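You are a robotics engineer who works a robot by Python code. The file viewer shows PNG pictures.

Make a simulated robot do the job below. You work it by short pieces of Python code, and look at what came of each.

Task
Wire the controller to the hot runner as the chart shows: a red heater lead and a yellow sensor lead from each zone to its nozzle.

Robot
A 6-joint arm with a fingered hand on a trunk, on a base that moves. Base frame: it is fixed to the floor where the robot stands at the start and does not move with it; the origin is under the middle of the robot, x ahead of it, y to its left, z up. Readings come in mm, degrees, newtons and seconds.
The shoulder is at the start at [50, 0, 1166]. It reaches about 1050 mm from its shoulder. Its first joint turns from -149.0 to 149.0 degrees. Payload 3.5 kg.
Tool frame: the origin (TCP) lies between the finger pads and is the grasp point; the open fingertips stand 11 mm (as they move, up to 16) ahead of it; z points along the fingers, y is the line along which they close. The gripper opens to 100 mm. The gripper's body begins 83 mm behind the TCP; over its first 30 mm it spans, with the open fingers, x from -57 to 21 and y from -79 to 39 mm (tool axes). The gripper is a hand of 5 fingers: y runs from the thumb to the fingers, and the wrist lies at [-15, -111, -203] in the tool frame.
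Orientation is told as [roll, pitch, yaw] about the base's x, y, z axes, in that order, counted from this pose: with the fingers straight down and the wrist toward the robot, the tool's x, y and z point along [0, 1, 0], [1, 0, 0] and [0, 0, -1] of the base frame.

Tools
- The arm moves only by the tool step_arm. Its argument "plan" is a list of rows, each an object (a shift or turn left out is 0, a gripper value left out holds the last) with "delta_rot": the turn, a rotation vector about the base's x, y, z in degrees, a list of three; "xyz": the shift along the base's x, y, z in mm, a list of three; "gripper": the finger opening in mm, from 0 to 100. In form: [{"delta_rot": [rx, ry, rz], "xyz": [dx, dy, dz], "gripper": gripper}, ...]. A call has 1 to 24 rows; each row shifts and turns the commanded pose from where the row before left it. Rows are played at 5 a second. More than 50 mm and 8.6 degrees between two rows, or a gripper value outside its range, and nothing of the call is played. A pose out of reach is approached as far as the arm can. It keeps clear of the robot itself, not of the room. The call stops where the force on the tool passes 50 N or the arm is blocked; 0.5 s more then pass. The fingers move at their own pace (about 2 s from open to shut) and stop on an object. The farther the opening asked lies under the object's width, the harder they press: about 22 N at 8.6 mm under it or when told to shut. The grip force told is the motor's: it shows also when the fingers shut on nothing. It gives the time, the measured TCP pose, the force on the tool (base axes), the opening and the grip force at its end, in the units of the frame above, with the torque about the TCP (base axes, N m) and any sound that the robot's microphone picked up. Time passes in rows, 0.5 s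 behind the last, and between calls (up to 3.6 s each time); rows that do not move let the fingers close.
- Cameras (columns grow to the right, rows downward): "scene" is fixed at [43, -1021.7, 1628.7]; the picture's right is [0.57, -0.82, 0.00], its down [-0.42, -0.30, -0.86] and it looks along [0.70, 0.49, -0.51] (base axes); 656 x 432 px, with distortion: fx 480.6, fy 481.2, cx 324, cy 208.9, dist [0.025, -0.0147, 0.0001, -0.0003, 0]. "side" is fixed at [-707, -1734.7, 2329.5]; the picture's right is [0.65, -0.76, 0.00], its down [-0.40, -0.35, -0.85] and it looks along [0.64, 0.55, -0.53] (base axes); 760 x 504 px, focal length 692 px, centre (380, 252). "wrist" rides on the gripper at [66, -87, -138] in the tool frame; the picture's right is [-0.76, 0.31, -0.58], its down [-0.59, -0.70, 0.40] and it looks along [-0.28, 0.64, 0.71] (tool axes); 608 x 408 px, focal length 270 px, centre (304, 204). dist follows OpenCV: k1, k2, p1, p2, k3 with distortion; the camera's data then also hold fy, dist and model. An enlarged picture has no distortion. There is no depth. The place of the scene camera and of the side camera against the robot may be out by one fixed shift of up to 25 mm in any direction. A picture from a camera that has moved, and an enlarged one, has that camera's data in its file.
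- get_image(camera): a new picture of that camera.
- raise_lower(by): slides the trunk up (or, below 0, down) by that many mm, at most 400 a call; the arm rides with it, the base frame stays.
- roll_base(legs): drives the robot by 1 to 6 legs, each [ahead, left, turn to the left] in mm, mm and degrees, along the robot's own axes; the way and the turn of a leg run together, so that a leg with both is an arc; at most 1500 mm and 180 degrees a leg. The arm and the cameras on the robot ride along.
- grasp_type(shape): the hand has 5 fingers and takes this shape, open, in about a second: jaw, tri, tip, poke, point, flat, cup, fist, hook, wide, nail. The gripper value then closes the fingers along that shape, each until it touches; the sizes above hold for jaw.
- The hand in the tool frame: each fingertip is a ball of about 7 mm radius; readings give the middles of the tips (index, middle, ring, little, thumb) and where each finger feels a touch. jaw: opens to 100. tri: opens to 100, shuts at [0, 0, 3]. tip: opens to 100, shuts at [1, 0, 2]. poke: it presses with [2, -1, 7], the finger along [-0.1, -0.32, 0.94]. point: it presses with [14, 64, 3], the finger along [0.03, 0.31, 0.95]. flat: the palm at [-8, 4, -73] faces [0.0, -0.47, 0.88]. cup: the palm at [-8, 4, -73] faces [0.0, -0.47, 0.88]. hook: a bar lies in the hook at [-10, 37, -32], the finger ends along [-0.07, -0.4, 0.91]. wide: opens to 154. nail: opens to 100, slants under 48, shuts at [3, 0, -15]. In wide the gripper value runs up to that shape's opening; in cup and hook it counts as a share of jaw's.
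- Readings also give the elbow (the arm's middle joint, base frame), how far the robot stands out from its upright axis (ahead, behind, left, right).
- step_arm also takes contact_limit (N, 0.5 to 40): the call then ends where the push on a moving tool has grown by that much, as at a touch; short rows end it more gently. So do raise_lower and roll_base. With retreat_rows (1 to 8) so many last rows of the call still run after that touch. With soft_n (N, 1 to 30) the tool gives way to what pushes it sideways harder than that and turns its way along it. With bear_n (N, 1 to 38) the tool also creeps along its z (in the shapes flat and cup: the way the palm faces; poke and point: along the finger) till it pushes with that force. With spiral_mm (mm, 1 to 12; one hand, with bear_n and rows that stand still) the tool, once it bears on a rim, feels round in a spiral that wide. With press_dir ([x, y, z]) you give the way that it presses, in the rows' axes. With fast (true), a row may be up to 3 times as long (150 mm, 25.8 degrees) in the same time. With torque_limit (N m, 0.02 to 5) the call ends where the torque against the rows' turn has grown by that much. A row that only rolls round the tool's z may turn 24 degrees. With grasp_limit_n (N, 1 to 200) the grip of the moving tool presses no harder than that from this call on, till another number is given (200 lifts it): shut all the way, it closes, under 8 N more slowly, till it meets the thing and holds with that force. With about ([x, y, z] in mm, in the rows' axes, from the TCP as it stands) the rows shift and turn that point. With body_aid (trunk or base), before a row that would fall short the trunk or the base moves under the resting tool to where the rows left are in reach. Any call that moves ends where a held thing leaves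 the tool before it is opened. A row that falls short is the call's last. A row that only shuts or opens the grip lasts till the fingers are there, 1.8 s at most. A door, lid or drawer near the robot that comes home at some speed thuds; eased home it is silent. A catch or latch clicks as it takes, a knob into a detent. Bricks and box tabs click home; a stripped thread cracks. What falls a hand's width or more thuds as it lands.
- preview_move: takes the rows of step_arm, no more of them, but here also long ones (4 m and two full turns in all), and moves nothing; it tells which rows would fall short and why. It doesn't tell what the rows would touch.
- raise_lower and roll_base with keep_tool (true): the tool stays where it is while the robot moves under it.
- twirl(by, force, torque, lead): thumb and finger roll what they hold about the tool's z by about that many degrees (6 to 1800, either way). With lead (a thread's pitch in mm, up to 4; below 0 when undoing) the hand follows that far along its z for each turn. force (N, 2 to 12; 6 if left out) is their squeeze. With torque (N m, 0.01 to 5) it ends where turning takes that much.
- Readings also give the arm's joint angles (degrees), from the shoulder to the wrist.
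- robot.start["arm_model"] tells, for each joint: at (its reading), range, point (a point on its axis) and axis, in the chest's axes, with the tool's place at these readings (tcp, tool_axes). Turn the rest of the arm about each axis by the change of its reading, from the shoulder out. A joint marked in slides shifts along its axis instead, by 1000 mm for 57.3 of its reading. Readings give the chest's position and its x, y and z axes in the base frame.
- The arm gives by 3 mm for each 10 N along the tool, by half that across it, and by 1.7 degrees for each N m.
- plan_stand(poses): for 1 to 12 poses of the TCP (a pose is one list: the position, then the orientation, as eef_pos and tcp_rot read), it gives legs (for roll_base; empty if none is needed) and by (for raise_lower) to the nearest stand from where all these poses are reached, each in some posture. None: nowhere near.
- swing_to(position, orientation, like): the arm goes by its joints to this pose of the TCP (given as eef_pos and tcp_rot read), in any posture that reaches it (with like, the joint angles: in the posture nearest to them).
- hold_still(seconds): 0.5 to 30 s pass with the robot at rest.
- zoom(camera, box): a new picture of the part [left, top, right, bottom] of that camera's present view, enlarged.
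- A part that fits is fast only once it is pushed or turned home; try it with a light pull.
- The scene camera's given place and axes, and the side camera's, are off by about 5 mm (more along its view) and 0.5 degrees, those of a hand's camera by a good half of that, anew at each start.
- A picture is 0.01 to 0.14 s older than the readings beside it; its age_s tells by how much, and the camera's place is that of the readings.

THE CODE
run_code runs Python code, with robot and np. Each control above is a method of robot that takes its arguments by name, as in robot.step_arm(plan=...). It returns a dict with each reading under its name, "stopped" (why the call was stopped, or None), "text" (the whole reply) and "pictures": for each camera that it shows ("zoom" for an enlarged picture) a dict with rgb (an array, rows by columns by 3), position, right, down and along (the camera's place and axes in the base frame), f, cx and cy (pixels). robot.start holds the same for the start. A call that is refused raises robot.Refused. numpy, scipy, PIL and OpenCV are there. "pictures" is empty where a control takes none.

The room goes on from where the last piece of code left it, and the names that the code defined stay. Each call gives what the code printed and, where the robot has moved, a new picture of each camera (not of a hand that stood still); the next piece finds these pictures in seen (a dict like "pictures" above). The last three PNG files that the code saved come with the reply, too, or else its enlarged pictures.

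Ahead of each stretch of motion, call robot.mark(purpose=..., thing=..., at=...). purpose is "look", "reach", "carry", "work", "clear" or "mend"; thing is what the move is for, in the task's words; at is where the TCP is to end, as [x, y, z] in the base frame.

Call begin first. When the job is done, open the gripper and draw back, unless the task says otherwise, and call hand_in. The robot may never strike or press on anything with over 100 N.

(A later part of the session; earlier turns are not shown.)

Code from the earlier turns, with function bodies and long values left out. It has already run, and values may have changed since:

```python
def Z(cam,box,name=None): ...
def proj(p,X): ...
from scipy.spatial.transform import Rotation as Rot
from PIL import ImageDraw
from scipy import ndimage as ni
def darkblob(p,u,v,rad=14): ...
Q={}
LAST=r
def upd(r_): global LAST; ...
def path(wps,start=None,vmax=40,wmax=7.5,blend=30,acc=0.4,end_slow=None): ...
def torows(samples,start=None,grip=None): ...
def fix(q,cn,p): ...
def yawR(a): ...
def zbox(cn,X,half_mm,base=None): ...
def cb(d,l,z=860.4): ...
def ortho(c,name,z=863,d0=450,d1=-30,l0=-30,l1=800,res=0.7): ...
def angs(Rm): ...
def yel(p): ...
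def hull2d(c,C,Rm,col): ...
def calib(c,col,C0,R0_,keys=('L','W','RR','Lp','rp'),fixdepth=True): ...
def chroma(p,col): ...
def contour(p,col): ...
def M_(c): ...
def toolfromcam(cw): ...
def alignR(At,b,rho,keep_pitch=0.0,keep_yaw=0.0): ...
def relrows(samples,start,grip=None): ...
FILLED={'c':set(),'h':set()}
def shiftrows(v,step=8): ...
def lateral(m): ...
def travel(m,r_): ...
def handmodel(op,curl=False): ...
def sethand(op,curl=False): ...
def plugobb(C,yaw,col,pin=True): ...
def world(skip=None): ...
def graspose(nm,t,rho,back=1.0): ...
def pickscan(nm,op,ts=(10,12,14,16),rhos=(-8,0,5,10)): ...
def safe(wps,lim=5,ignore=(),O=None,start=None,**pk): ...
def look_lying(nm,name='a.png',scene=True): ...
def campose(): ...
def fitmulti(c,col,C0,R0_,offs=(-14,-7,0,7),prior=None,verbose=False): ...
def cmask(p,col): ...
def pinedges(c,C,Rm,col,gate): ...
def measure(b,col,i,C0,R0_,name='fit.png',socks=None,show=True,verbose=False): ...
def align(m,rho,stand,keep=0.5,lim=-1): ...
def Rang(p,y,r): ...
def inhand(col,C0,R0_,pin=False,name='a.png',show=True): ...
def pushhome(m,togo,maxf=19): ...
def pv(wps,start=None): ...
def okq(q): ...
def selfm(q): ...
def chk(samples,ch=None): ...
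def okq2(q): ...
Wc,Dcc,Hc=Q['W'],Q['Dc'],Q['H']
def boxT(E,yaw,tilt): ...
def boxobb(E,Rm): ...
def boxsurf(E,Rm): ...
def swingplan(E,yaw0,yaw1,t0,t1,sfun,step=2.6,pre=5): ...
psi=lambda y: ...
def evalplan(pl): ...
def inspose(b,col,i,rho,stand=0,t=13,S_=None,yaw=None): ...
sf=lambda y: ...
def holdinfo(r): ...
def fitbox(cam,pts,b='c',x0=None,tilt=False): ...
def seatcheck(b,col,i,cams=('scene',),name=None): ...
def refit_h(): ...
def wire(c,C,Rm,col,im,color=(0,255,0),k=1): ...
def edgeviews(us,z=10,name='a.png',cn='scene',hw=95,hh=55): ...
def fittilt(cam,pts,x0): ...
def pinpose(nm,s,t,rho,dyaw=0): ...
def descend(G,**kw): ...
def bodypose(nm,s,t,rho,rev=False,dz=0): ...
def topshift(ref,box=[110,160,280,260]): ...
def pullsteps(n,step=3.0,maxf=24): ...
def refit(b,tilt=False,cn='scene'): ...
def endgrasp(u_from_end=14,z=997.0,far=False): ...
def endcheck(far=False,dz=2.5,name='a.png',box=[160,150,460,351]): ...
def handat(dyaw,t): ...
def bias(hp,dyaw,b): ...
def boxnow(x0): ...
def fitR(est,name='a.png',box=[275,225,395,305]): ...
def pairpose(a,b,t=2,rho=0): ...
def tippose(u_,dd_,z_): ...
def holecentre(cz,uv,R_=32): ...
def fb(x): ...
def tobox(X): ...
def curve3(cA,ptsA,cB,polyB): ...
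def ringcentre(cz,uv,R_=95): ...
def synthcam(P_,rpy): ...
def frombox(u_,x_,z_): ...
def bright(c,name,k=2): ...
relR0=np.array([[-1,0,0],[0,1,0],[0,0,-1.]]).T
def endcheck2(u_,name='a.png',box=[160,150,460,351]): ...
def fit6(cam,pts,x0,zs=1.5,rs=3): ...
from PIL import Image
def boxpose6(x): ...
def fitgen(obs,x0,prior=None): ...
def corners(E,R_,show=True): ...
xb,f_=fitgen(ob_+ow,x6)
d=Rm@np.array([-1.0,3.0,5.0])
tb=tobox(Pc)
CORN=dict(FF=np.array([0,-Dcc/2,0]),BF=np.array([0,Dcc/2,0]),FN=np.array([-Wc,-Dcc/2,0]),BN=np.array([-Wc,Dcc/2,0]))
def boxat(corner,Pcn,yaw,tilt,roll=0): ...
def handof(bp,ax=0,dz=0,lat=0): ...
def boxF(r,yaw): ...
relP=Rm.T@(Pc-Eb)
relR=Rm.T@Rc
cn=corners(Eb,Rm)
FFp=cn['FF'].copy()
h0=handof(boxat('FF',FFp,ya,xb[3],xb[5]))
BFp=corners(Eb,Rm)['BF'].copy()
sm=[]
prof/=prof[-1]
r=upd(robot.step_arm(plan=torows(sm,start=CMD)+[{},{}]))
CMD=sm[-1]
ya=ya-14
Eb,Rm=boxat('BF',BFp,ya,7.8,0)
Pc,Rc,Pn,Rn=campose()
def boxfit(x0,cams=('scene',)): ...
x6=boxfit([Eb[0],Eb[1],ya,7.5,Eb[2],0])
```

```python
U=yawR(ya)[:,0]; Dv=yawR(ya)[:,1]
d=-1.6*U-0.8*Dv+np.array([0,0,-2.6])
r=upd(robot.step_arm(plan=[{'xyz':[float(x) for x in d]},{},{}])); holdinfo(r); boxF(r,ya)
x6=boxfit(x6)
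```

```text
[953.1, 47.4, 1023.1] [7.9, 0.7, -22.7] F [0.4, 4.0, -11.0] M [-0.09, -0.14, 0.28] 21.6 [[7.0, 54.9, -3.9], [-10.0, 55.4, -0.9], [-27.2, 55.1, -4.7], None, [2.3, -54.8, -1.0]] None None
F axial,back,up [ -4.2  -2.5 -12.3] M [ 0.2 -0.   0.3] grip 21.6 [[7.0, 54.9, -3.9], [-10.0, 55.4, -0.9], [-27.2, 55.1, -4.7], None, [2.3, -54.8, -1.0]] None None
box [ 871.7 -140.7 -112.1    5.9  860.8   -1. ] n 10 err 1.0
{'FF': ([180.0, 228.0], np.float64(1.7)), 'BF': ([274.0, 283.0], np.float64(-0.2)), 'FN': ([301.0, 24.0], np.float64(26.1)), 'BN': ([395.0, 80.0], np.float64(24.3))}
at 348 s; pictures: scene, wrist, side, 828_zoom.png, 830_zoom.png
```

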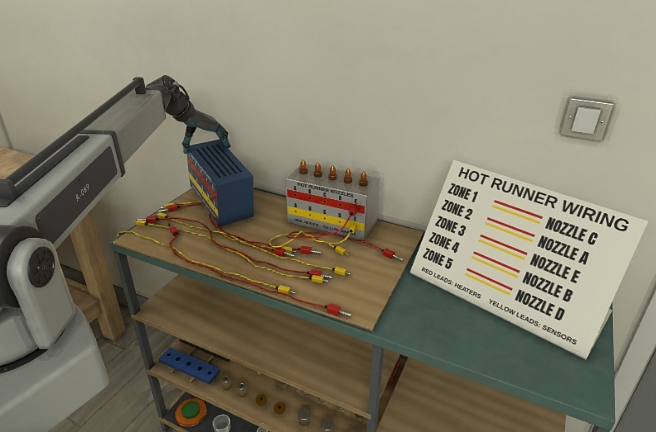

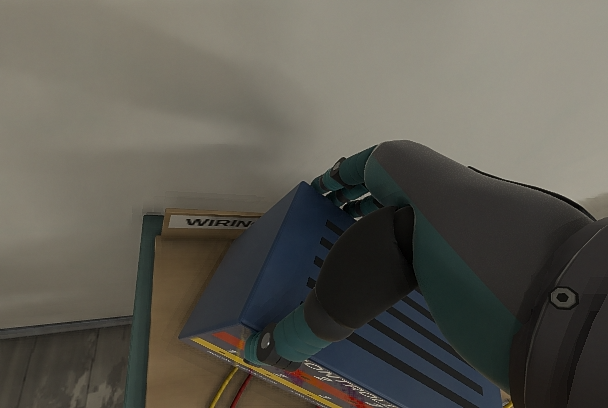

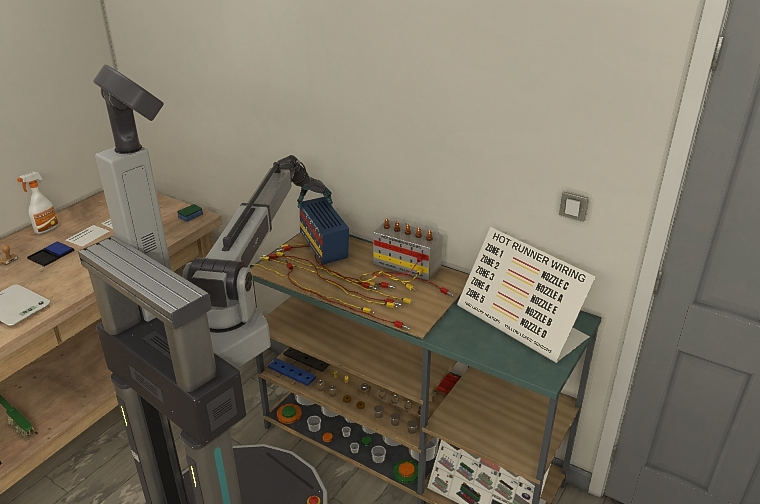

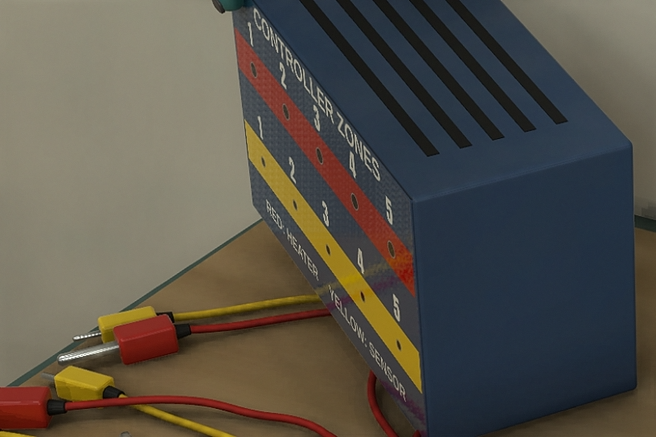

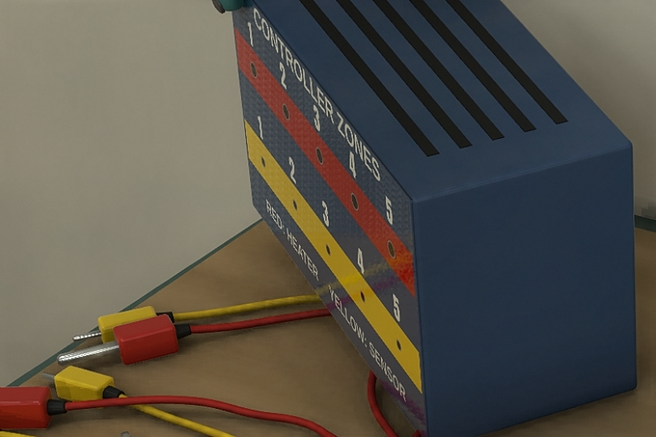

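```python
FFp=cb(181,226.5)
def swingrows(piv,dyaw,step=2.2,extra=(0,0,0),ease=(0.5,0.5),off=(0,0,0)):
    Pc,Rc,Pn,Rn=campose(); Pc=Pc+np.array(off)
    n=int(np.ceil(abs(dyaw)/step+(2-sum(ease)))); v=np.ones(n); v[0]=ease[0]; v[-1]=ease[1]; f=np.cumsum(v)/v.sum()
    sm=[(piv+yawR(dyaw*x)@(Pc-piv)+yawR(dyaw*x)@np.array(extra)*min(1,(i+1)/2),yawR(dyaw*x)@Rc) for i,x in enumerate(f)]
    bad=chk(sm); assert not bad,bad
    return torows(sm,start=(Pc,Rc)),sm
rows,sm=swingrows(FFp,13,extra=(0,0,-0.7)); rows38,sm38=swingrows(FFp,38)
robot.mark(purpose='mend',thing='controller',at=[float(x) for x in sm38[-1][0]])
r=upd(robot.step_arm(plan=rows)); ya+=13; holdinfo(r); boxF(r,ya)
E_,R_=boxat('FF',FFp,ya,5.9,0); x6=boxfit([E_[0],E_[1],ya,5.9,E_[2],0])
c1=fix(Q,'scene',Z('scene',[105,160,275,275])); bright(c1,'/tmp/o2.png',1.5)
```

```text
[914.1, 72.7, 1022.7] [7.4, 0.8, -10.0] F [3.8, 0.1, -12.7] M [0.02, -0.15, 0.17] 22.0 [[6.9, 56.2, -3.3], [-10.5, 55.8, -2.3], [-28.7, 55.8, -4.8], None, [1.2, -53.7, 0.1]] None None
F axial,back,up [ -0.7   3.7 -12.7] M [0.1 0.  0.2] grip 22.0 [[6.9, 56.2, -3.3], [-10.5, 55.8, -2.3], [-28.7, 55.8, -4.8], None, [1.2, -53.7, 0.1]] None None
box [ 866.6 -135.7 -102.     6.7  861.8    0.8] n 7 err 14.1
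{'FF': ([171.0, 231.0], np.float64(0.9)), 'BF': ([273.0, 269.0], np.float64(2.5)), 'FN': ([255.0, 9.0], np.float64(28.8)), 'BN': ([357.0, 48.0], np.float64(30.4))}
at 350 s; pictures: scene, wrist, side, o2.png
```

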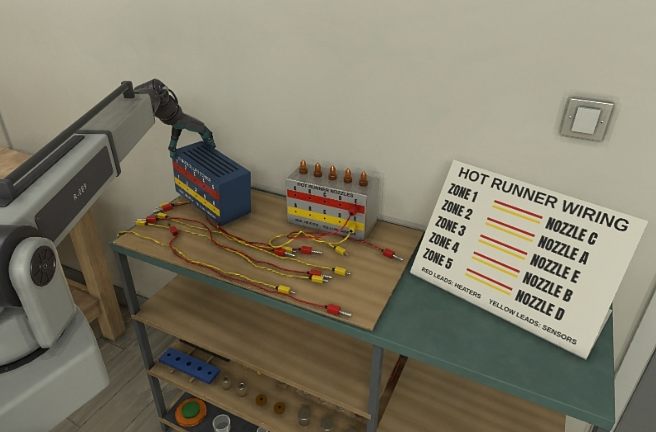

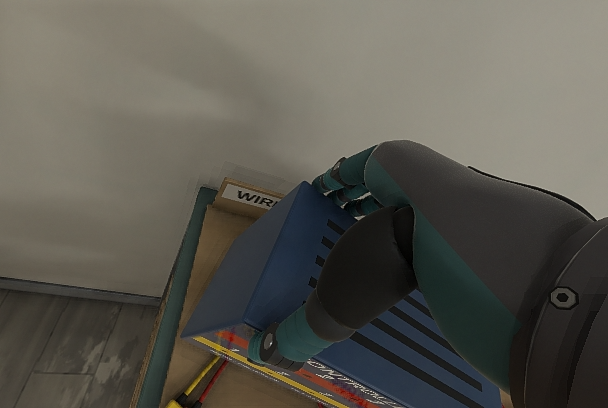

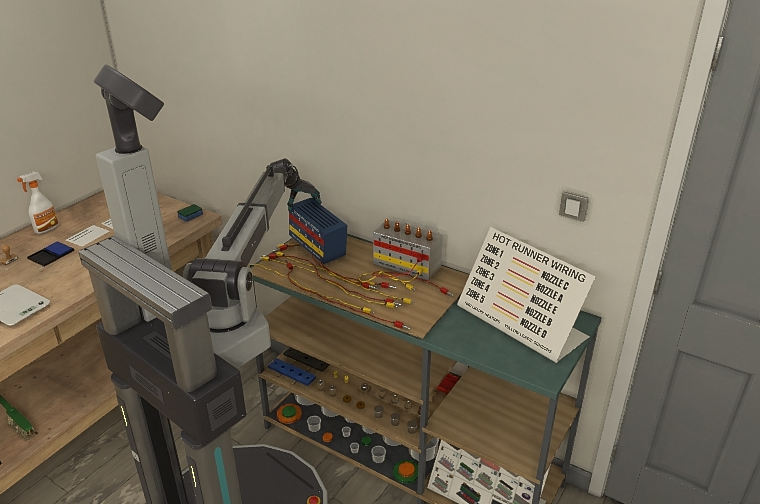

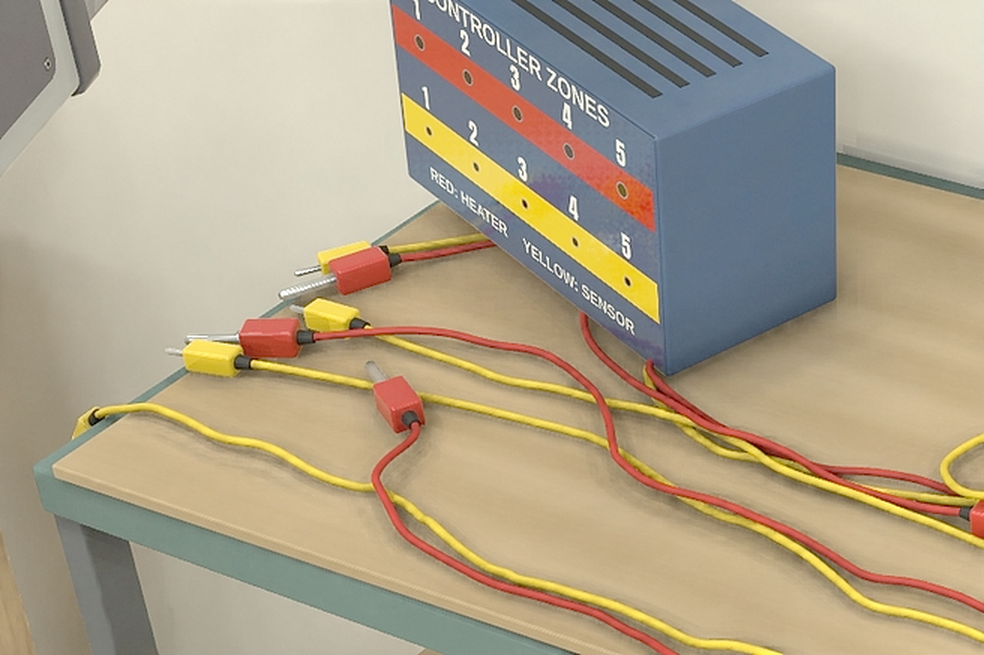

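```python
c1=fix(Q,'scene',Z('scene',[140,150,260,240])); bright(c1,'/tmp/o2.png',2)
w=fix(Q,'wrist',Z('wrist',[120,290,300,408])); bright(w,'/tmp/o3.png',1.5)
cs=fix(Q,'scene',Z('scene',[100,170,280,290])); ortho(cs,'/tmp/o1.png',d0=320,d1=-30,l0=-50,l1=400,res=0.4)
```

```text
at 350 s; pictures: o2.png, o3.png, o1.png
```

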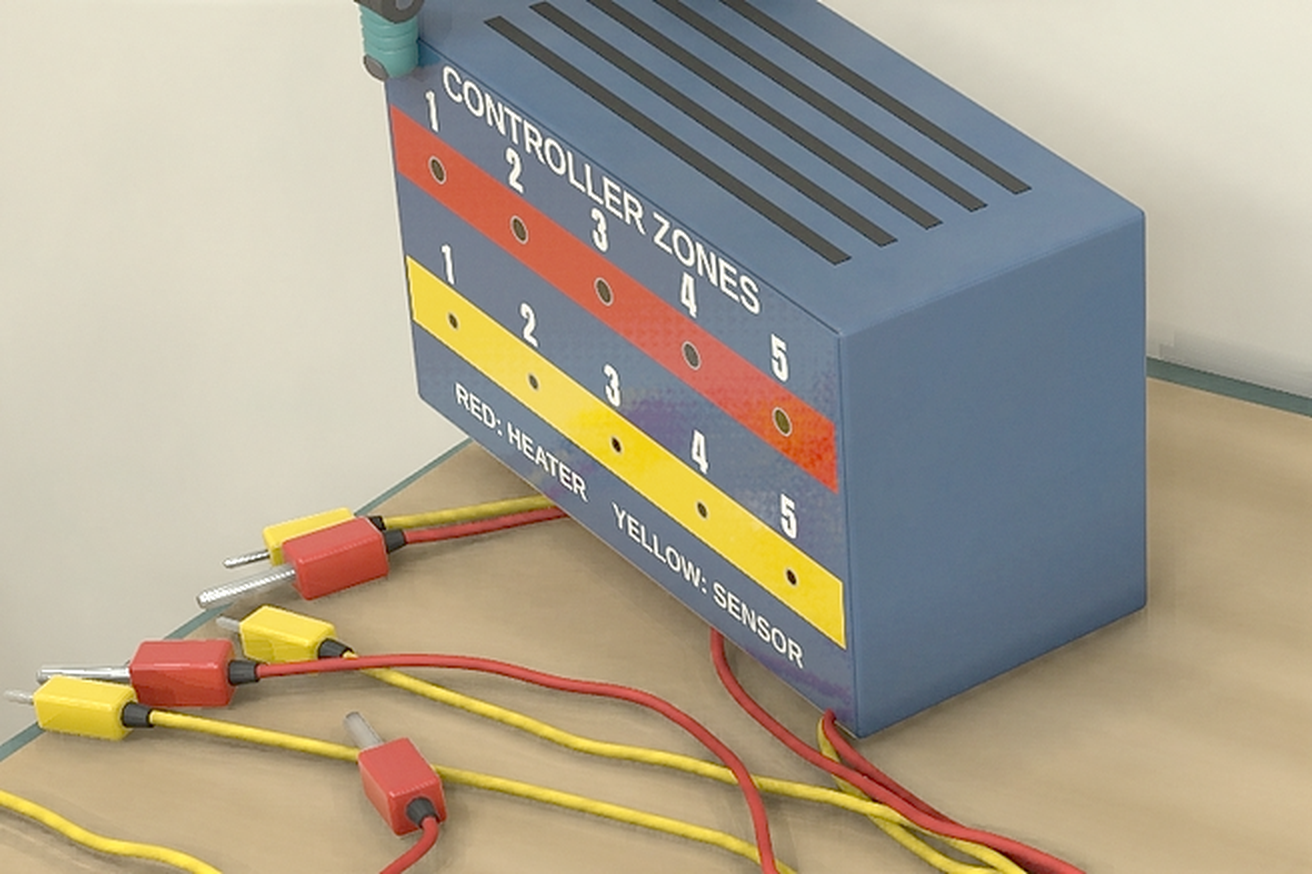

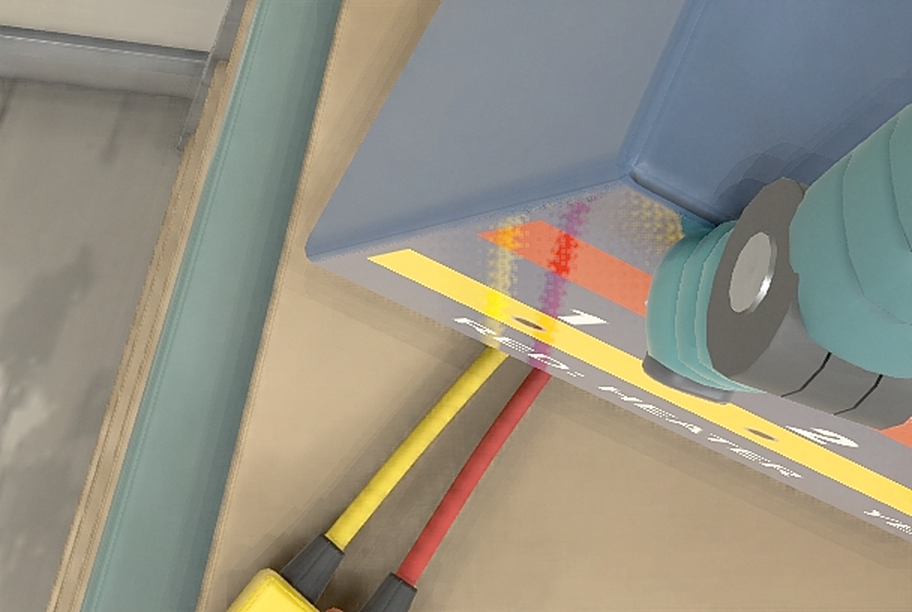

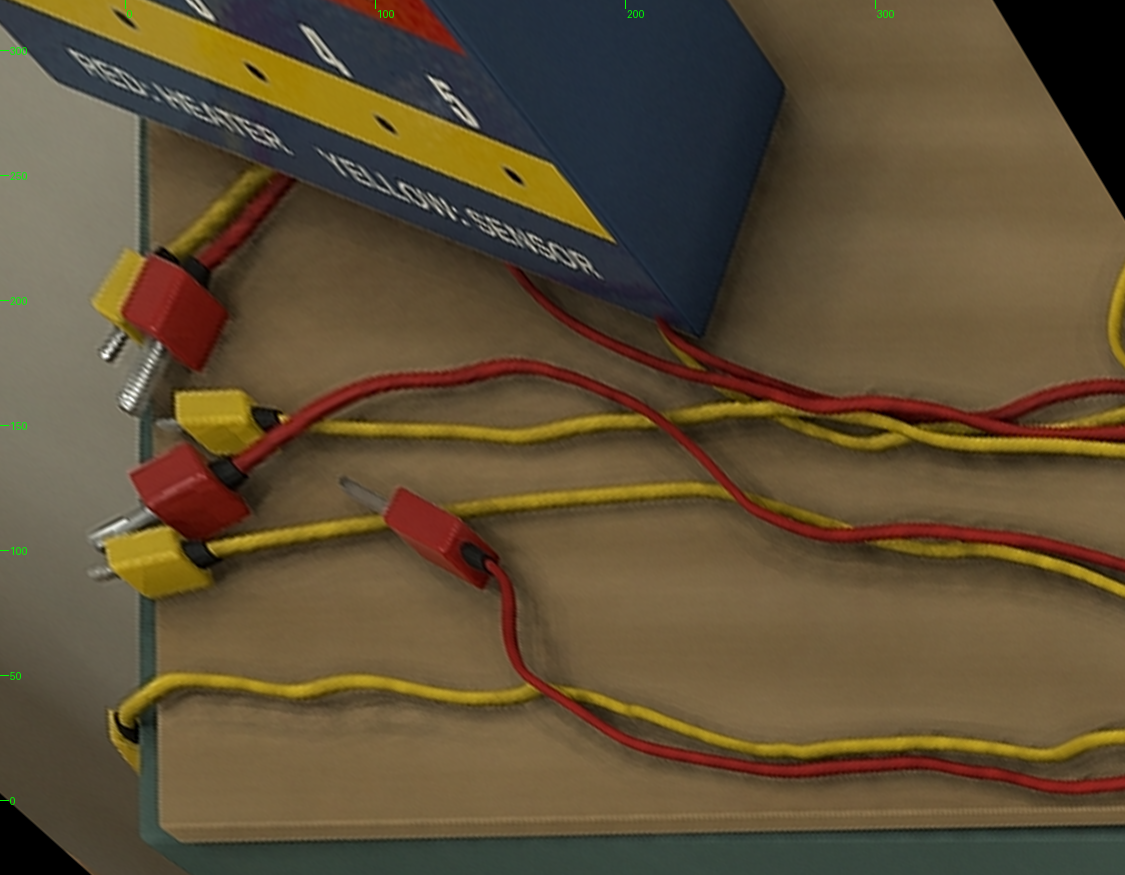

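```python
FFp=cb(183,229)
rows,sm=swingrows(FFp,17,extra=(0,0,-0.4),ease=(0.5,0.7))
r=upd(robot.step_arm(plan=rows)); ya+=17; holdinfo(r); boxF(r,ya)
F=yawR(ya).T@np.array(r['force'])
if abs(F[1])<9 and -17<F[2]<-5 and abs(F[0])<7 and not r['stopped']:
    rows,sm=swingrows(FFp,17,extra=(float(0),0,float(np.clip((F[2]+11.5)*0.3,-1,1))),ease=(0.7,0.5))
    r=upd(robot.step_arm(plan=rows)); ya+=17; holdinfo(r); boxF(r,ya)
E_,R_=boxat('FF',FFp,ya,5.7,0.5); x6=boxfit([E_[0],E_[1],ya,5.7,E_[2],0.5])
c1=fix(Q,'scene',Z('scene',[105,150,275,265])); bright(c1,'/tmp/o2.png',2)
```

```text
[856.3, 89.4, 1023.4] [7.4, 0.3, 7.5] F [4.6, -2.7, -12.2] M [0.05, -0.25, 0.56] 22.0 [[6.7, 56.5, -3.4], [-11.7, 56.3, -2.0], [-27.2, 56.9, -4.0], None, [0.9, -53.5, 0.1]] None None
F axial,back,up [  3.3   4.2 -12.2] M [0.2 0.  0.6] grip 22.0 [[6.7, 56.5, -3.4], [-11.7, 56.3, -2.0], [-27.2, 56.9, -4.0], None, [0.9, -53.5, 0.1]] None None
[793.3, 88.4, 1022.0] [7.2, -0.3, 25.0] F [6.8, -4.2, -10.3] M [0.25, -0.57, 0.74] 22.5 [[6.3, 56.9, -2.6], [-12.1, 56.4, -1.8], [-28.9, 56.0, -5.2], None, [0.6, -53.6, 1.1]] None None
F axial,back,up [  6.7   4.4 -10.3] M [ 0.6 -0.   0.7] grip 22.5 [[6.3, 56.9, -2.6], [-12.1, 56.4, -1.8], [-28.9, 56.0, -5.2], None, [0.6, -53.6, 1.1]] None None
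box [ 861.2 -116.4  -71.6    5.6  860.8   -0.4] n 7 err 16.3
{'FF': ([166.0, 239.0], np.float64(1.1)), 'BF': ([274.0, 221.0], np.float64(0.4)), 'FN': ([126.0, 6.0], np.float64(24.3)), 'BN': ([233.0, -13.0], np.float64(23.7))}
at 355 s; pictures: scene, wrist, side, o2.png
```

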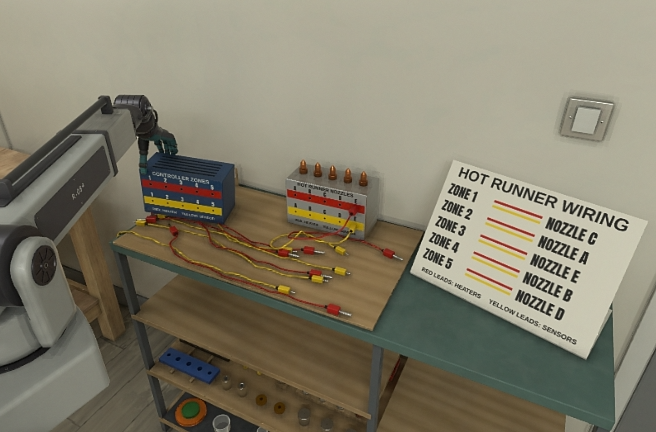

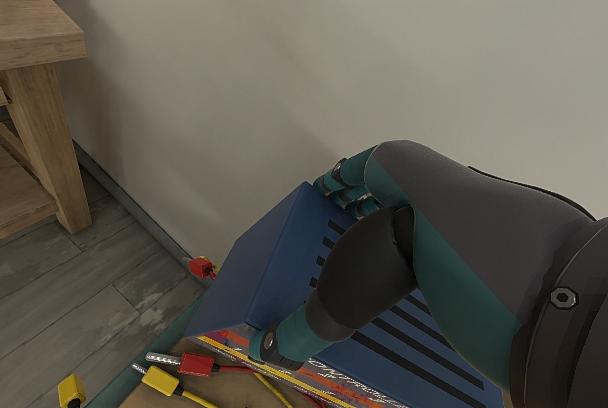

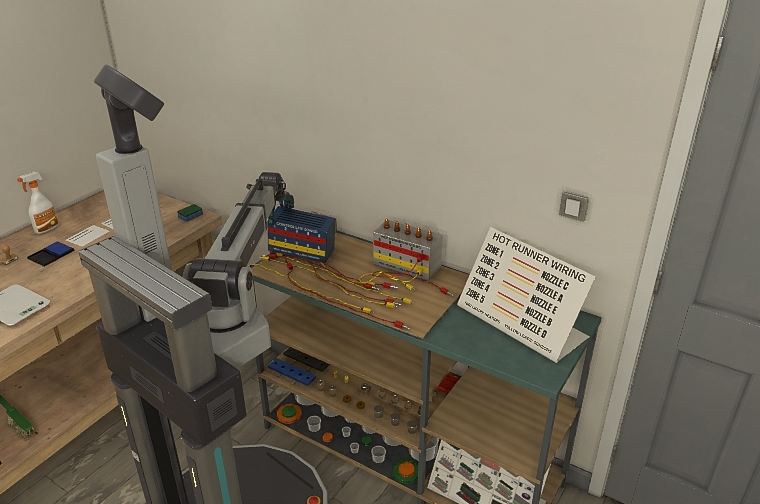

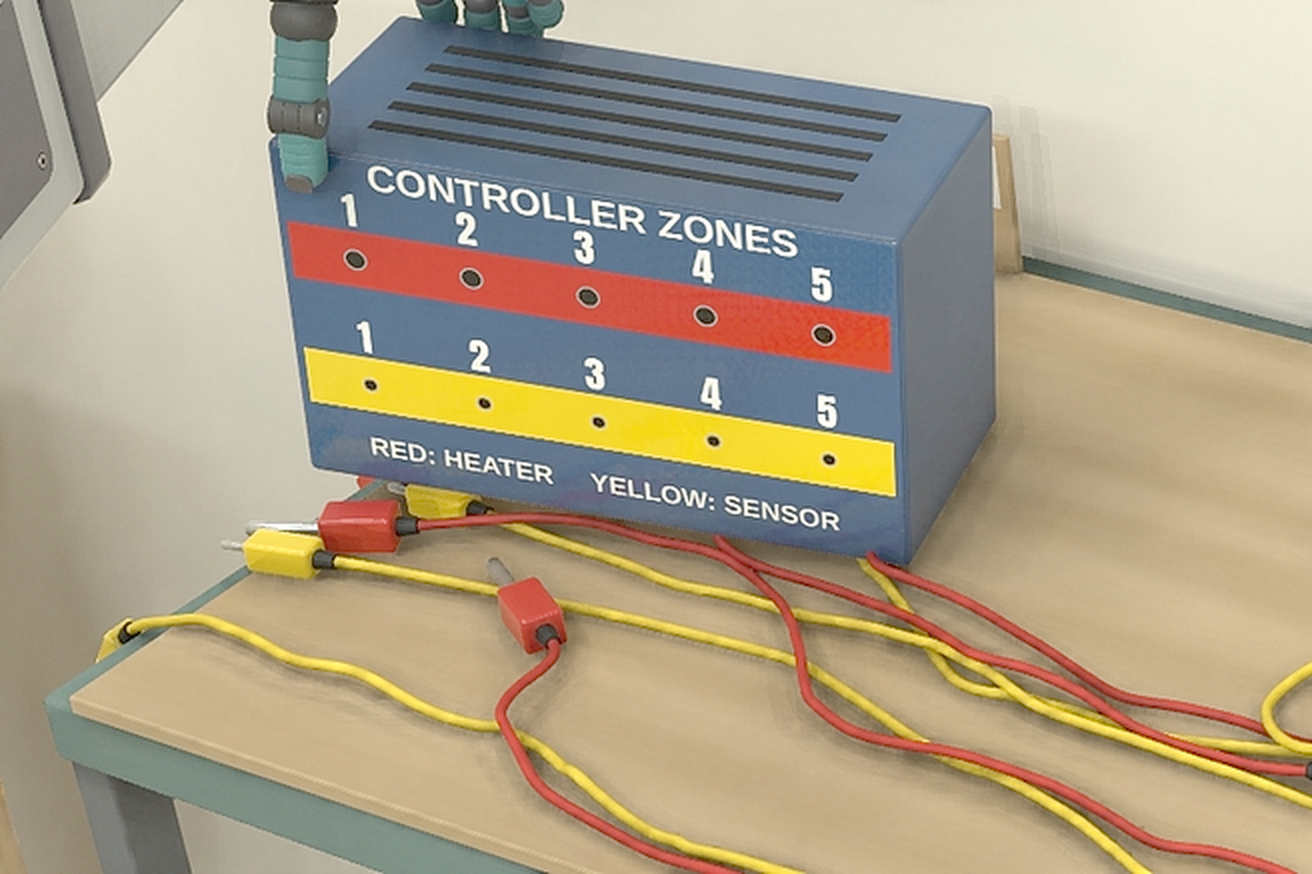

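```python
def boxfit(x0,show=True,b='c'):
    x=np.array(x0,float); E,R_=boxpose6(x); c_=fix(Q,'scene',zbox('scene',E+R_@[-Wc/2,-Dcc/2,65],100))
    g=np.asarray(c_['rgb']).astype(float).max(2); dog=ni.gaussian_filter(g,1.5)-ni.gaussian_filter(g,5)
    ks=[(k,i) for k in 'ry' for i in range(5) if (k,i) not in FILLED[b]]; B=np.array([[(i-2)*Q['s']-Wc/2,-Dcc/2,Q['z'+k]] for k,i in ks]); best=None
    for dy in np.arange(-5,5.1,1):
        x_=x.copy(); x_[2]+=dy; E2,R2=boxpose6(x_); uv=proj(c_,E2+B@R2.T)
        du,dv=np.meshgrid(np.arange(-45,46),np.arange(-30,31))
        sc=sum(np.maximum(ni.map_coordinates(dog,[dv+p[1]-0.5,du+p[0]-0.5],order=1,mode='nearest'),-45) for p in uv); j=np.unravel_index(sc.argmin(),sc.shape)
        if best is None or sc[j]<best[0]: best=(sc[j],uv+[du[j],dv[j]],x_)
    ob=[]
    for (k,i),uv in zip(ks,best[1]):
        try: ob.append((c_,((i-2)*Q['s'],0,Q['z'+k]),darkblob(c_,*uv,rad=10)[:2],0.3))
        except Exception: pass
    pr=lambda x_:[(min(v[2] for v in corners(*boxpose6(x_),show=False).values())-860.3)/0.5,(x_[5]-x0[5])/2]
    x,f_=fitgen(ob,best[2],pr)
    if show: print('box',x.round(1),'n',len(ob),'err',np.abs(f_[:-2]).max().round(1)); corners(*boxpose6(x))
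    return x
E_,R_=boxat('FF',FFp,ya,5.7,0.5); x6=boxfit([E_[0],E_[1],ya,5.7,E_[2],0.5]); Eb,Rm=boxpose6(x6)
endcheck2(-Wc/2,'/tmp/a.png',box=[150,150,450,351]); Pc,Rc,Pn,Rn=campose(); print(tobox(Pc),Rot.from_matrix(Rm.T@Rc).as_euler('xyz',degrees=True))
w=fix(Q,'wrist',Z('wrist',[40,240,290,408])); bright(w,'/tmp/o3.png',1.5)
```

```text
box [885.6 -96.7 -63.6   5.2 861.    0.8] n 10 err 0.6
{'FF': ([195.0, 231.0], np.float64(0.1)), 'BF': ([299.0, 198.0], np.float64(1.6)), 'FN': ([123.0, 5.0], np.float64(21.9)), 'BN': ([227.0, -28.0], np.float64(23.3))}
0 [ 15.9 -55.7  -1.2]
109.02033971307232 [18.7 53.3 -2. ]
[-101.8   55.3  142.3] [-179.5   -2.   178.5]
at 355 s; pictures: a.png, o3.png
```

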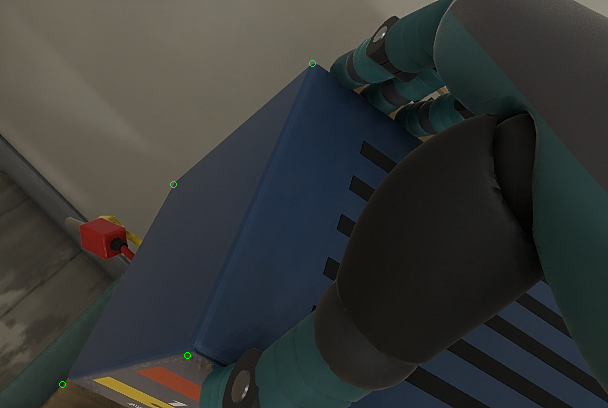

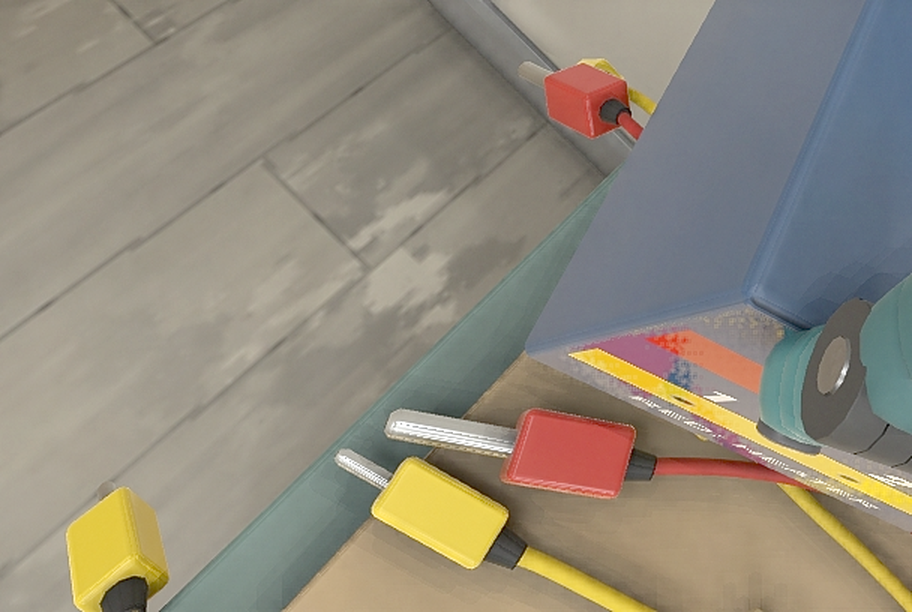

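```python
robot.mark(purpose='mend',thing='controller',at=[float(x) for x in frombox(-103,58.5,134.5)])
r=upd(robot.step_arm(plan=[{'gripper':124},{},{}])); holdinfo(r)
x6=boxfit(x6); Eb,Rm=boxpose6(x6)
endcheck2(-Wc/2,'/tmp/a.png',box=[150,150,450,351]); Pc,Rc,Pn,Rn=campose(); print(tobox(Pc),Rot.from_matrix(Rm.T@Rc).as_euler('xyz',degrees=True))
for t in LAST['fingertips']: print(tobox(Pc+Rc@np.array(t)).round(1))
```

```text
[794.3, 87.3, 1020.6] [6.7, -1.0, 27.0] F [-0.1, -0.5, -0.1] M [0.01, 0.0, -0.04] 0.1 [None, None, None, None, None] None None
box [885.9 -96.8 -63.5   5.2 861.1   0.8] n 10 err 0.5
{'FF': ([195.0, 231.0], np.float64(0.2)), 'BF': ([299.0, 198.0], np.float64(1.7)), 'FN': ([123.0, 5.0], np.float64(21.6)), 'BN': ([227.0, -28.0], np.float64(23.2))}
0 [ 19.4 -54.7  -2.6]
109.02033971307232 [18.  54.3 -2.4]
[-100.5   55.   141.5] [ 179.9   -1.6 -179.3]
[-106.4  122.6  149.7]
[-90.5 124.3 144.2]
[-74.  124.8 147.5]
[-56.7 118.8 169.5]
[-99.7 -14.5 144.5]
at 358 s; pictures: scene, wrist, side, a.png
```

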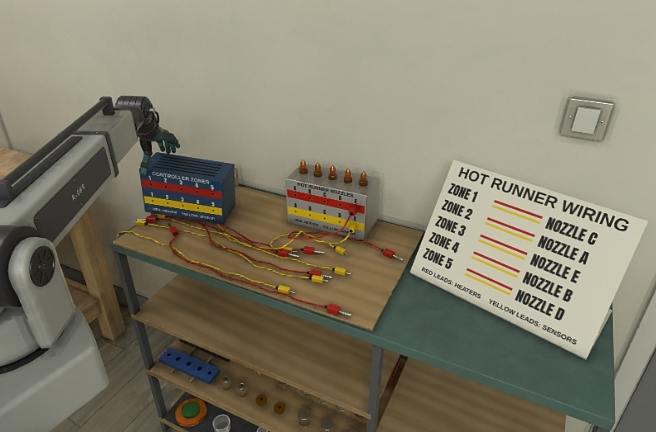

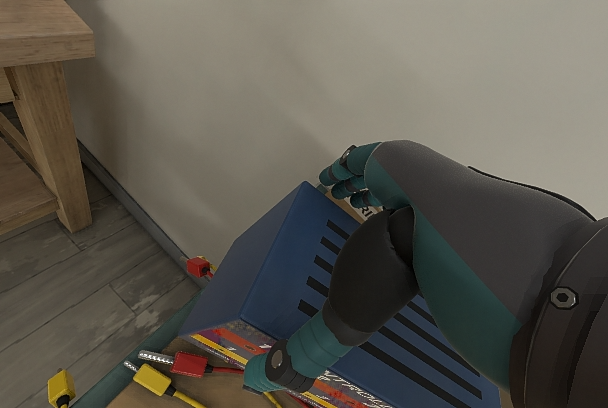

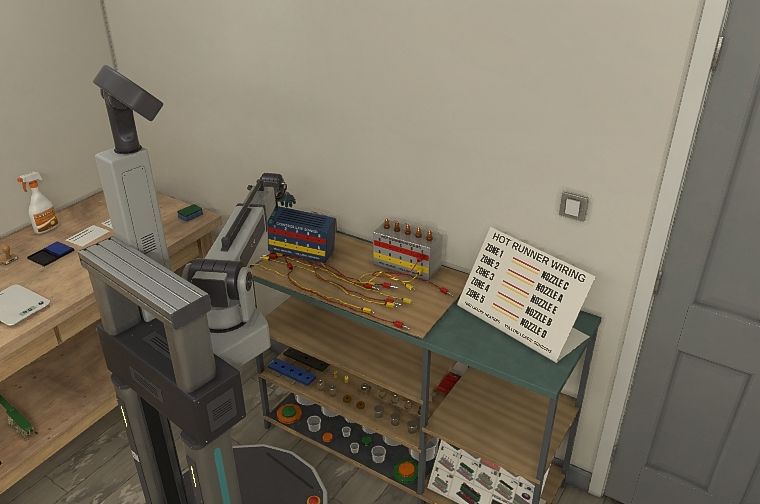

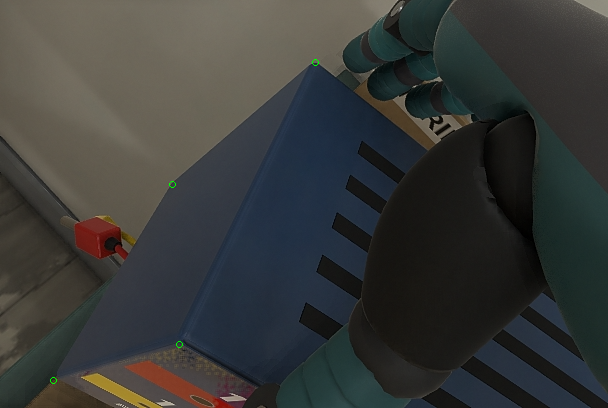

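```python
def setgrip(u=-103,x=58.5,z=134.3,Rrel=None,close=True):
    global relP,relR
    Rrel=relR0 if Rrel is None else Rrel
    for it in range(2):
        Pc,Rc,Pn,Rn=campose(); e=tobox(Pc)-np.array([u,x,z])
        if it and abs(e[0])<2.5 and abs(e[1])<2.2 and abs(e[2])<1.3: break
        sm=path([(frombox(u,x,z),Rm@Rrel)],start=(Pc,Rc),vmax=9)
        r=upd(robot.step_arm(plan=torows(sm,start=(Pc,Rc),grip=122))); assert not r['stopped']
    Pc,Rc,Pn,Rn=campose(); print('hand in box',tobox(Pc))
    if close:
        r=upd(robot.step_arm(plan=[{'gripper':60},{},{}])); holdinfo(r)
        Pc,Rc,Pn,Rn=campose(); relP=Rm.T@(Pc-Eb); relR=Rm.T@Rc; print('hand in box',tobox(Pc))
setgrip(); boxF(LAST,x6[2])
```

```text
hand in box [-103.5   58.6  134.2]
[794.3, 91.2, 1016.2] [5.1, -1.0, 26.4] F [1.1, -1.8, 4.4] M [0.06, -0.05, 0.14] 21.5 [[7.2, 54.6, -8.8], [-10.9, 53.9, -0.5], [-27.8, 53.9, -9.6], None, [-0.4, -55.6, -3.7]] None None
hand in box [-102.7   59.   136.2]
F axial,back,up [0.5 0.7 2.2] M [0.1 0.  0.1] grip 21.5 [[7.2, 54.6, -8.8], [-10.9, 53.9, -0.5], [-27.8, 53.9, -9.6], None, [-0.4, -55.6, -3.7]] None None
at 361 s; pictures: scene, wrist, side
```

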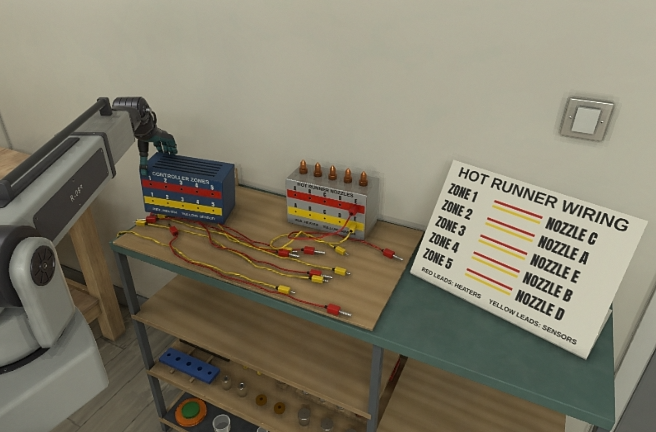

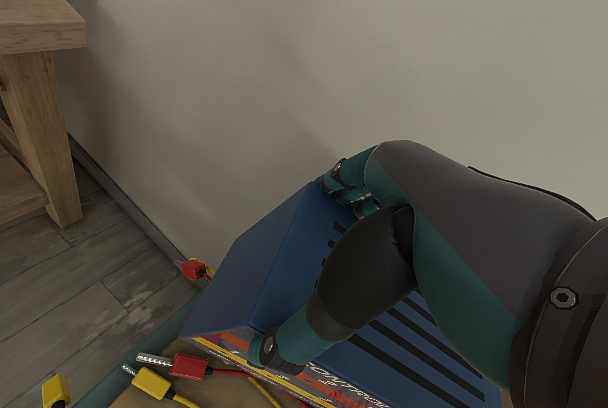

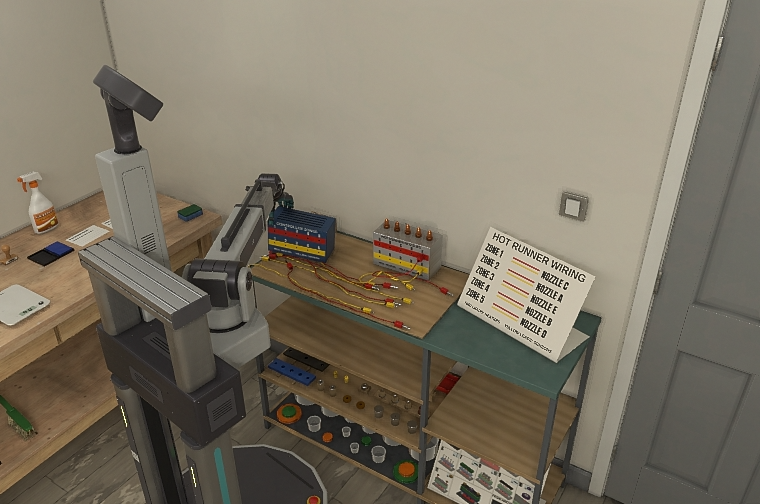

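```python
cn=corners(Eb,Rm); FFp=cn['FF'].copy(); ya=x6[2]
h0=handof(boxat('FF',FFp,ya,x6[3],x6[5]))
sm=[]
for k in range(1,7):
    f=np.clip((k-2)/4,0,1); tk=min(k/3,1)
    sm.append(handof(boxat('FF',FFp,ya,x6[3]+(9-x6[3])*f,x6[5]*(1-f)),ax=2.2*tk,dz=7.0*tk))
BFp=corners(*boxat('FF',FFp,ya,9,0))['BF'].copy()
DY=-43.0; v=np.r_[0.5,0.8,np.ones(18),0.8,0.4]; pf=np.cumsum(v)/v.sum()
for f in pf: sm.append(handof(boxat('BF',BFp,ya+DY*f,9+3.0*min(1,f/0.65),0),ax=2.2,dz=7.0))
corners(*boxat('BF',BFp,ya+DY,10.5,0)); print(len(sm),chk(sm))
rows=torows(sm,start=h0)
robot.mark(purpose='mend',thing='controller',at=[float(x) for x in sm[-1][0]])
r=upd(robot.step_arm(plan=rows[:16])); y_=ya+DY*pf[9]; holdinfo(r); boxF(r,y_)
F=yawR(y_).T@np.array(r['force']); done=16
if not r['stopped'] and abs(F[1])<9 and F[2]<-9 and -11<F[0]<3 and r['touch'][4] is not None:
    r=upd(robot.step_arm(plan=rows[16:])); y_=ya+DY; holdinfo(r); boxF(r,y_); done=len(rows)
CMD=sm[done-1]; ya=y_
E_,R_=boxat('BF',BFp,ya,10.5,-0.7); x6=boxfit([E_[0],E_[1],ya,10.5,E_[2],-0.7]); Eb,Rm=boxpose6(x6)
Pc,Rc,Pn,Rn=campose(); print(tobox(Pc))
c1=fix(Q,'scene',Z('scene',[105,150,275,265])); bright(c1,'/tmp/o2.png',2)
```

```text
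{'FF': ([195.0, 231.0], np.float64(0.2)), 'BF': ([299.0, 198.0], np.float64(1.7)), 'FN': ([123.0, 5.0], np.float64(21.6)), 'BN': ([227.0, -28.0], np.float64(23.2))}
{'FF': ([195.0, 231.0], np.float64(0.2)), 'BF': ([299.0, 198.0], np.float64(0.2)), 'FN': ([123.0, 7.0], np.float64(37.4)), 'BN': ([227.0, -26.0], np.float64(37.4))}
{'FF': ([201.0, 151.0], np.float64(0.2)), 'BF': ([299.0, 198.0], np.float64(0.2)), 'FN': ([300.0, -61.0], np.float64(43.6)), 'BN': ([399.0, -14.0], np.float64(43.6))}
28 []
[860.0, 112.2, 1034.9] [11.3, -0.5, 7.0] F [-5.0, 7.2, -14.6] M [0.07, -0.29, 0.16] 21.9 [[7.3, 54.0, -5.4], [-10.3, 53.6, -1.3], [-26.7, 53.7, -5.7], None, [0.9, -55.9, -3.6]] None None
F axial,back,up [ -7.8  -4.1 -14.6] M [0.3 0.  0.2] grip 21.9 [[7.3, 54.0, -5.4], [-10.3, 53.6, -1.3], [-26.7, 53.7, -5.7], None, [0.9, -55.9, -3.6]] None None
[940.2, 123.5, 1039.2] [12.2, -0.6, -16.7] F [-1.4, 11.2, -13.4] M [-0.13, -0.47, 0.07] 21.7 [[7.4, 53.1, -5.0], [-9.3, 53.3, -0.4], [-26.4, 52.9, -5.4], None, [1.1, -56.7, -3.9]] None None
F axial,back,up [-10.3  -4.5 -13.4] M [0.5 0.  0.1] grip 21.7 [[7.4, 53.1, -5.0], [-9.3, 53.3, -0.4], [-26.4, 52.9, -5.4], None, [1.1, -56.7, -3.9]] None None
box [ 882.   -59.2 -106.4   11.1  860.1   -0.2] n 10 err 0.8
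{'FF': ([200.0, 154.0], np.float64(0.1)), 'BF': ([298.0, 200.0], np.float64(-0.2)), 'FN': ([298.0, -58.0], np.float64(45.9)), 'BN': ([397.0, -12.0], np.float64(45.6))}
[-103.1   58.6  138.2]
at 369 s; pictures: scene, wrist, side, o2.png
```

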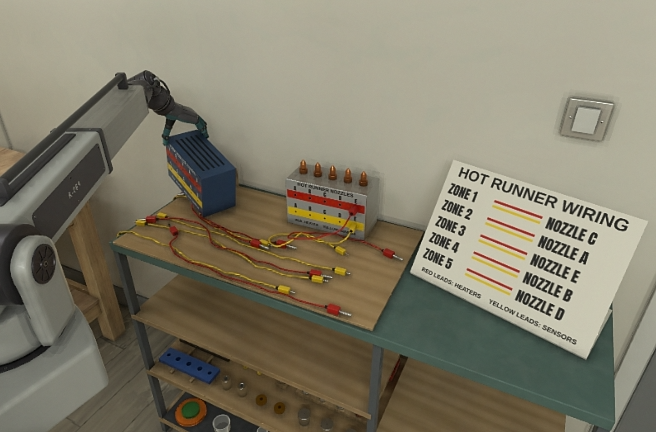

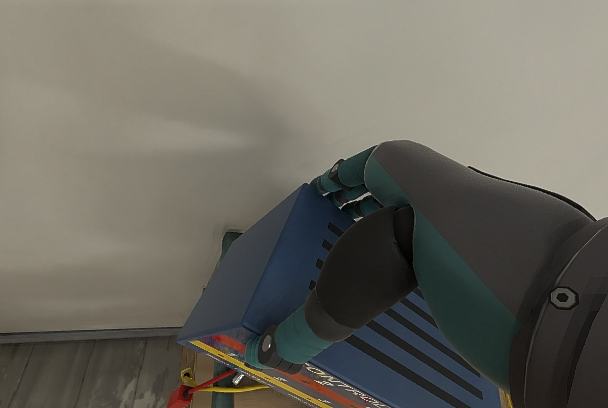

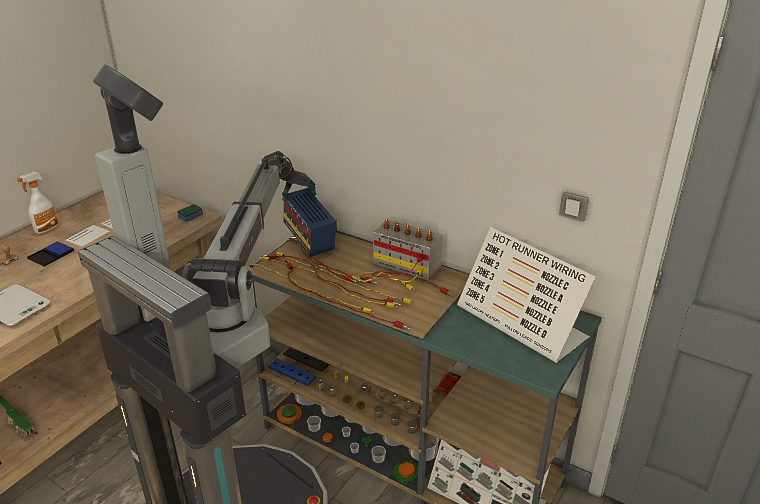

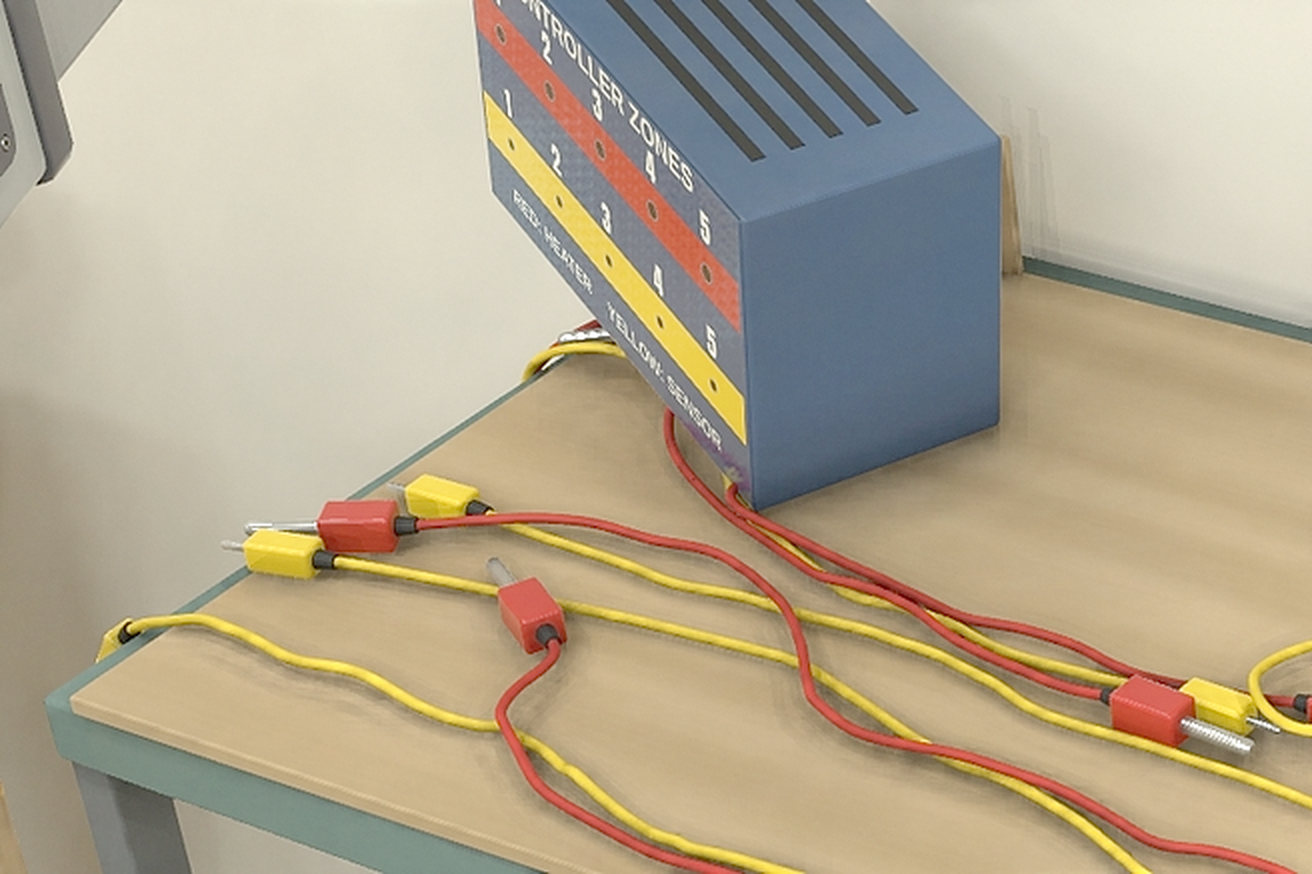

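```python
w=fix(Q,'wrist',Z('wrist',[160,320,292,408])); bright(w,'/tmp/o3.png',2)
c1=fix(Q,'scene',zbox('scene',cb(230,40),20)); 
im=Image.fromarray(np.clip((np.asarray(c1['rgb'])/255)**0.6*320,0,255).astype(np.uint8)).resize((1312,874),Image.LANCZOS); dr=ImageDraw.Draw(im)
E0,R0b=boxat('BF',corners(Eb,Rm,False)['BF'],ya,0,0); cz=corners(E0,R0b)
dr.line([*(proj(c1,cz['FF'])*2),*(proj(c1,cz['FN'])*2)],fill=(0,255,0)); im.save('/tmp/o2.png')
c2=fix(Q,'side',zbox('side',cb(230,40),20)); bright(c2,'/tmp/o1.png',1.5)
```

```text
{'FF': ([200.0, 153.0], np.float64(-0.2)), 'BF': ([298.0, 200.0], np.float64(-0.2)), 'FN': ([301.0, -62.0], np.float64(-0.2)), 'BN': ([400.0, -16.0], np.float64(-0.2))}
at 371 s; pictures: o3.png, o2.png, o1.png
```

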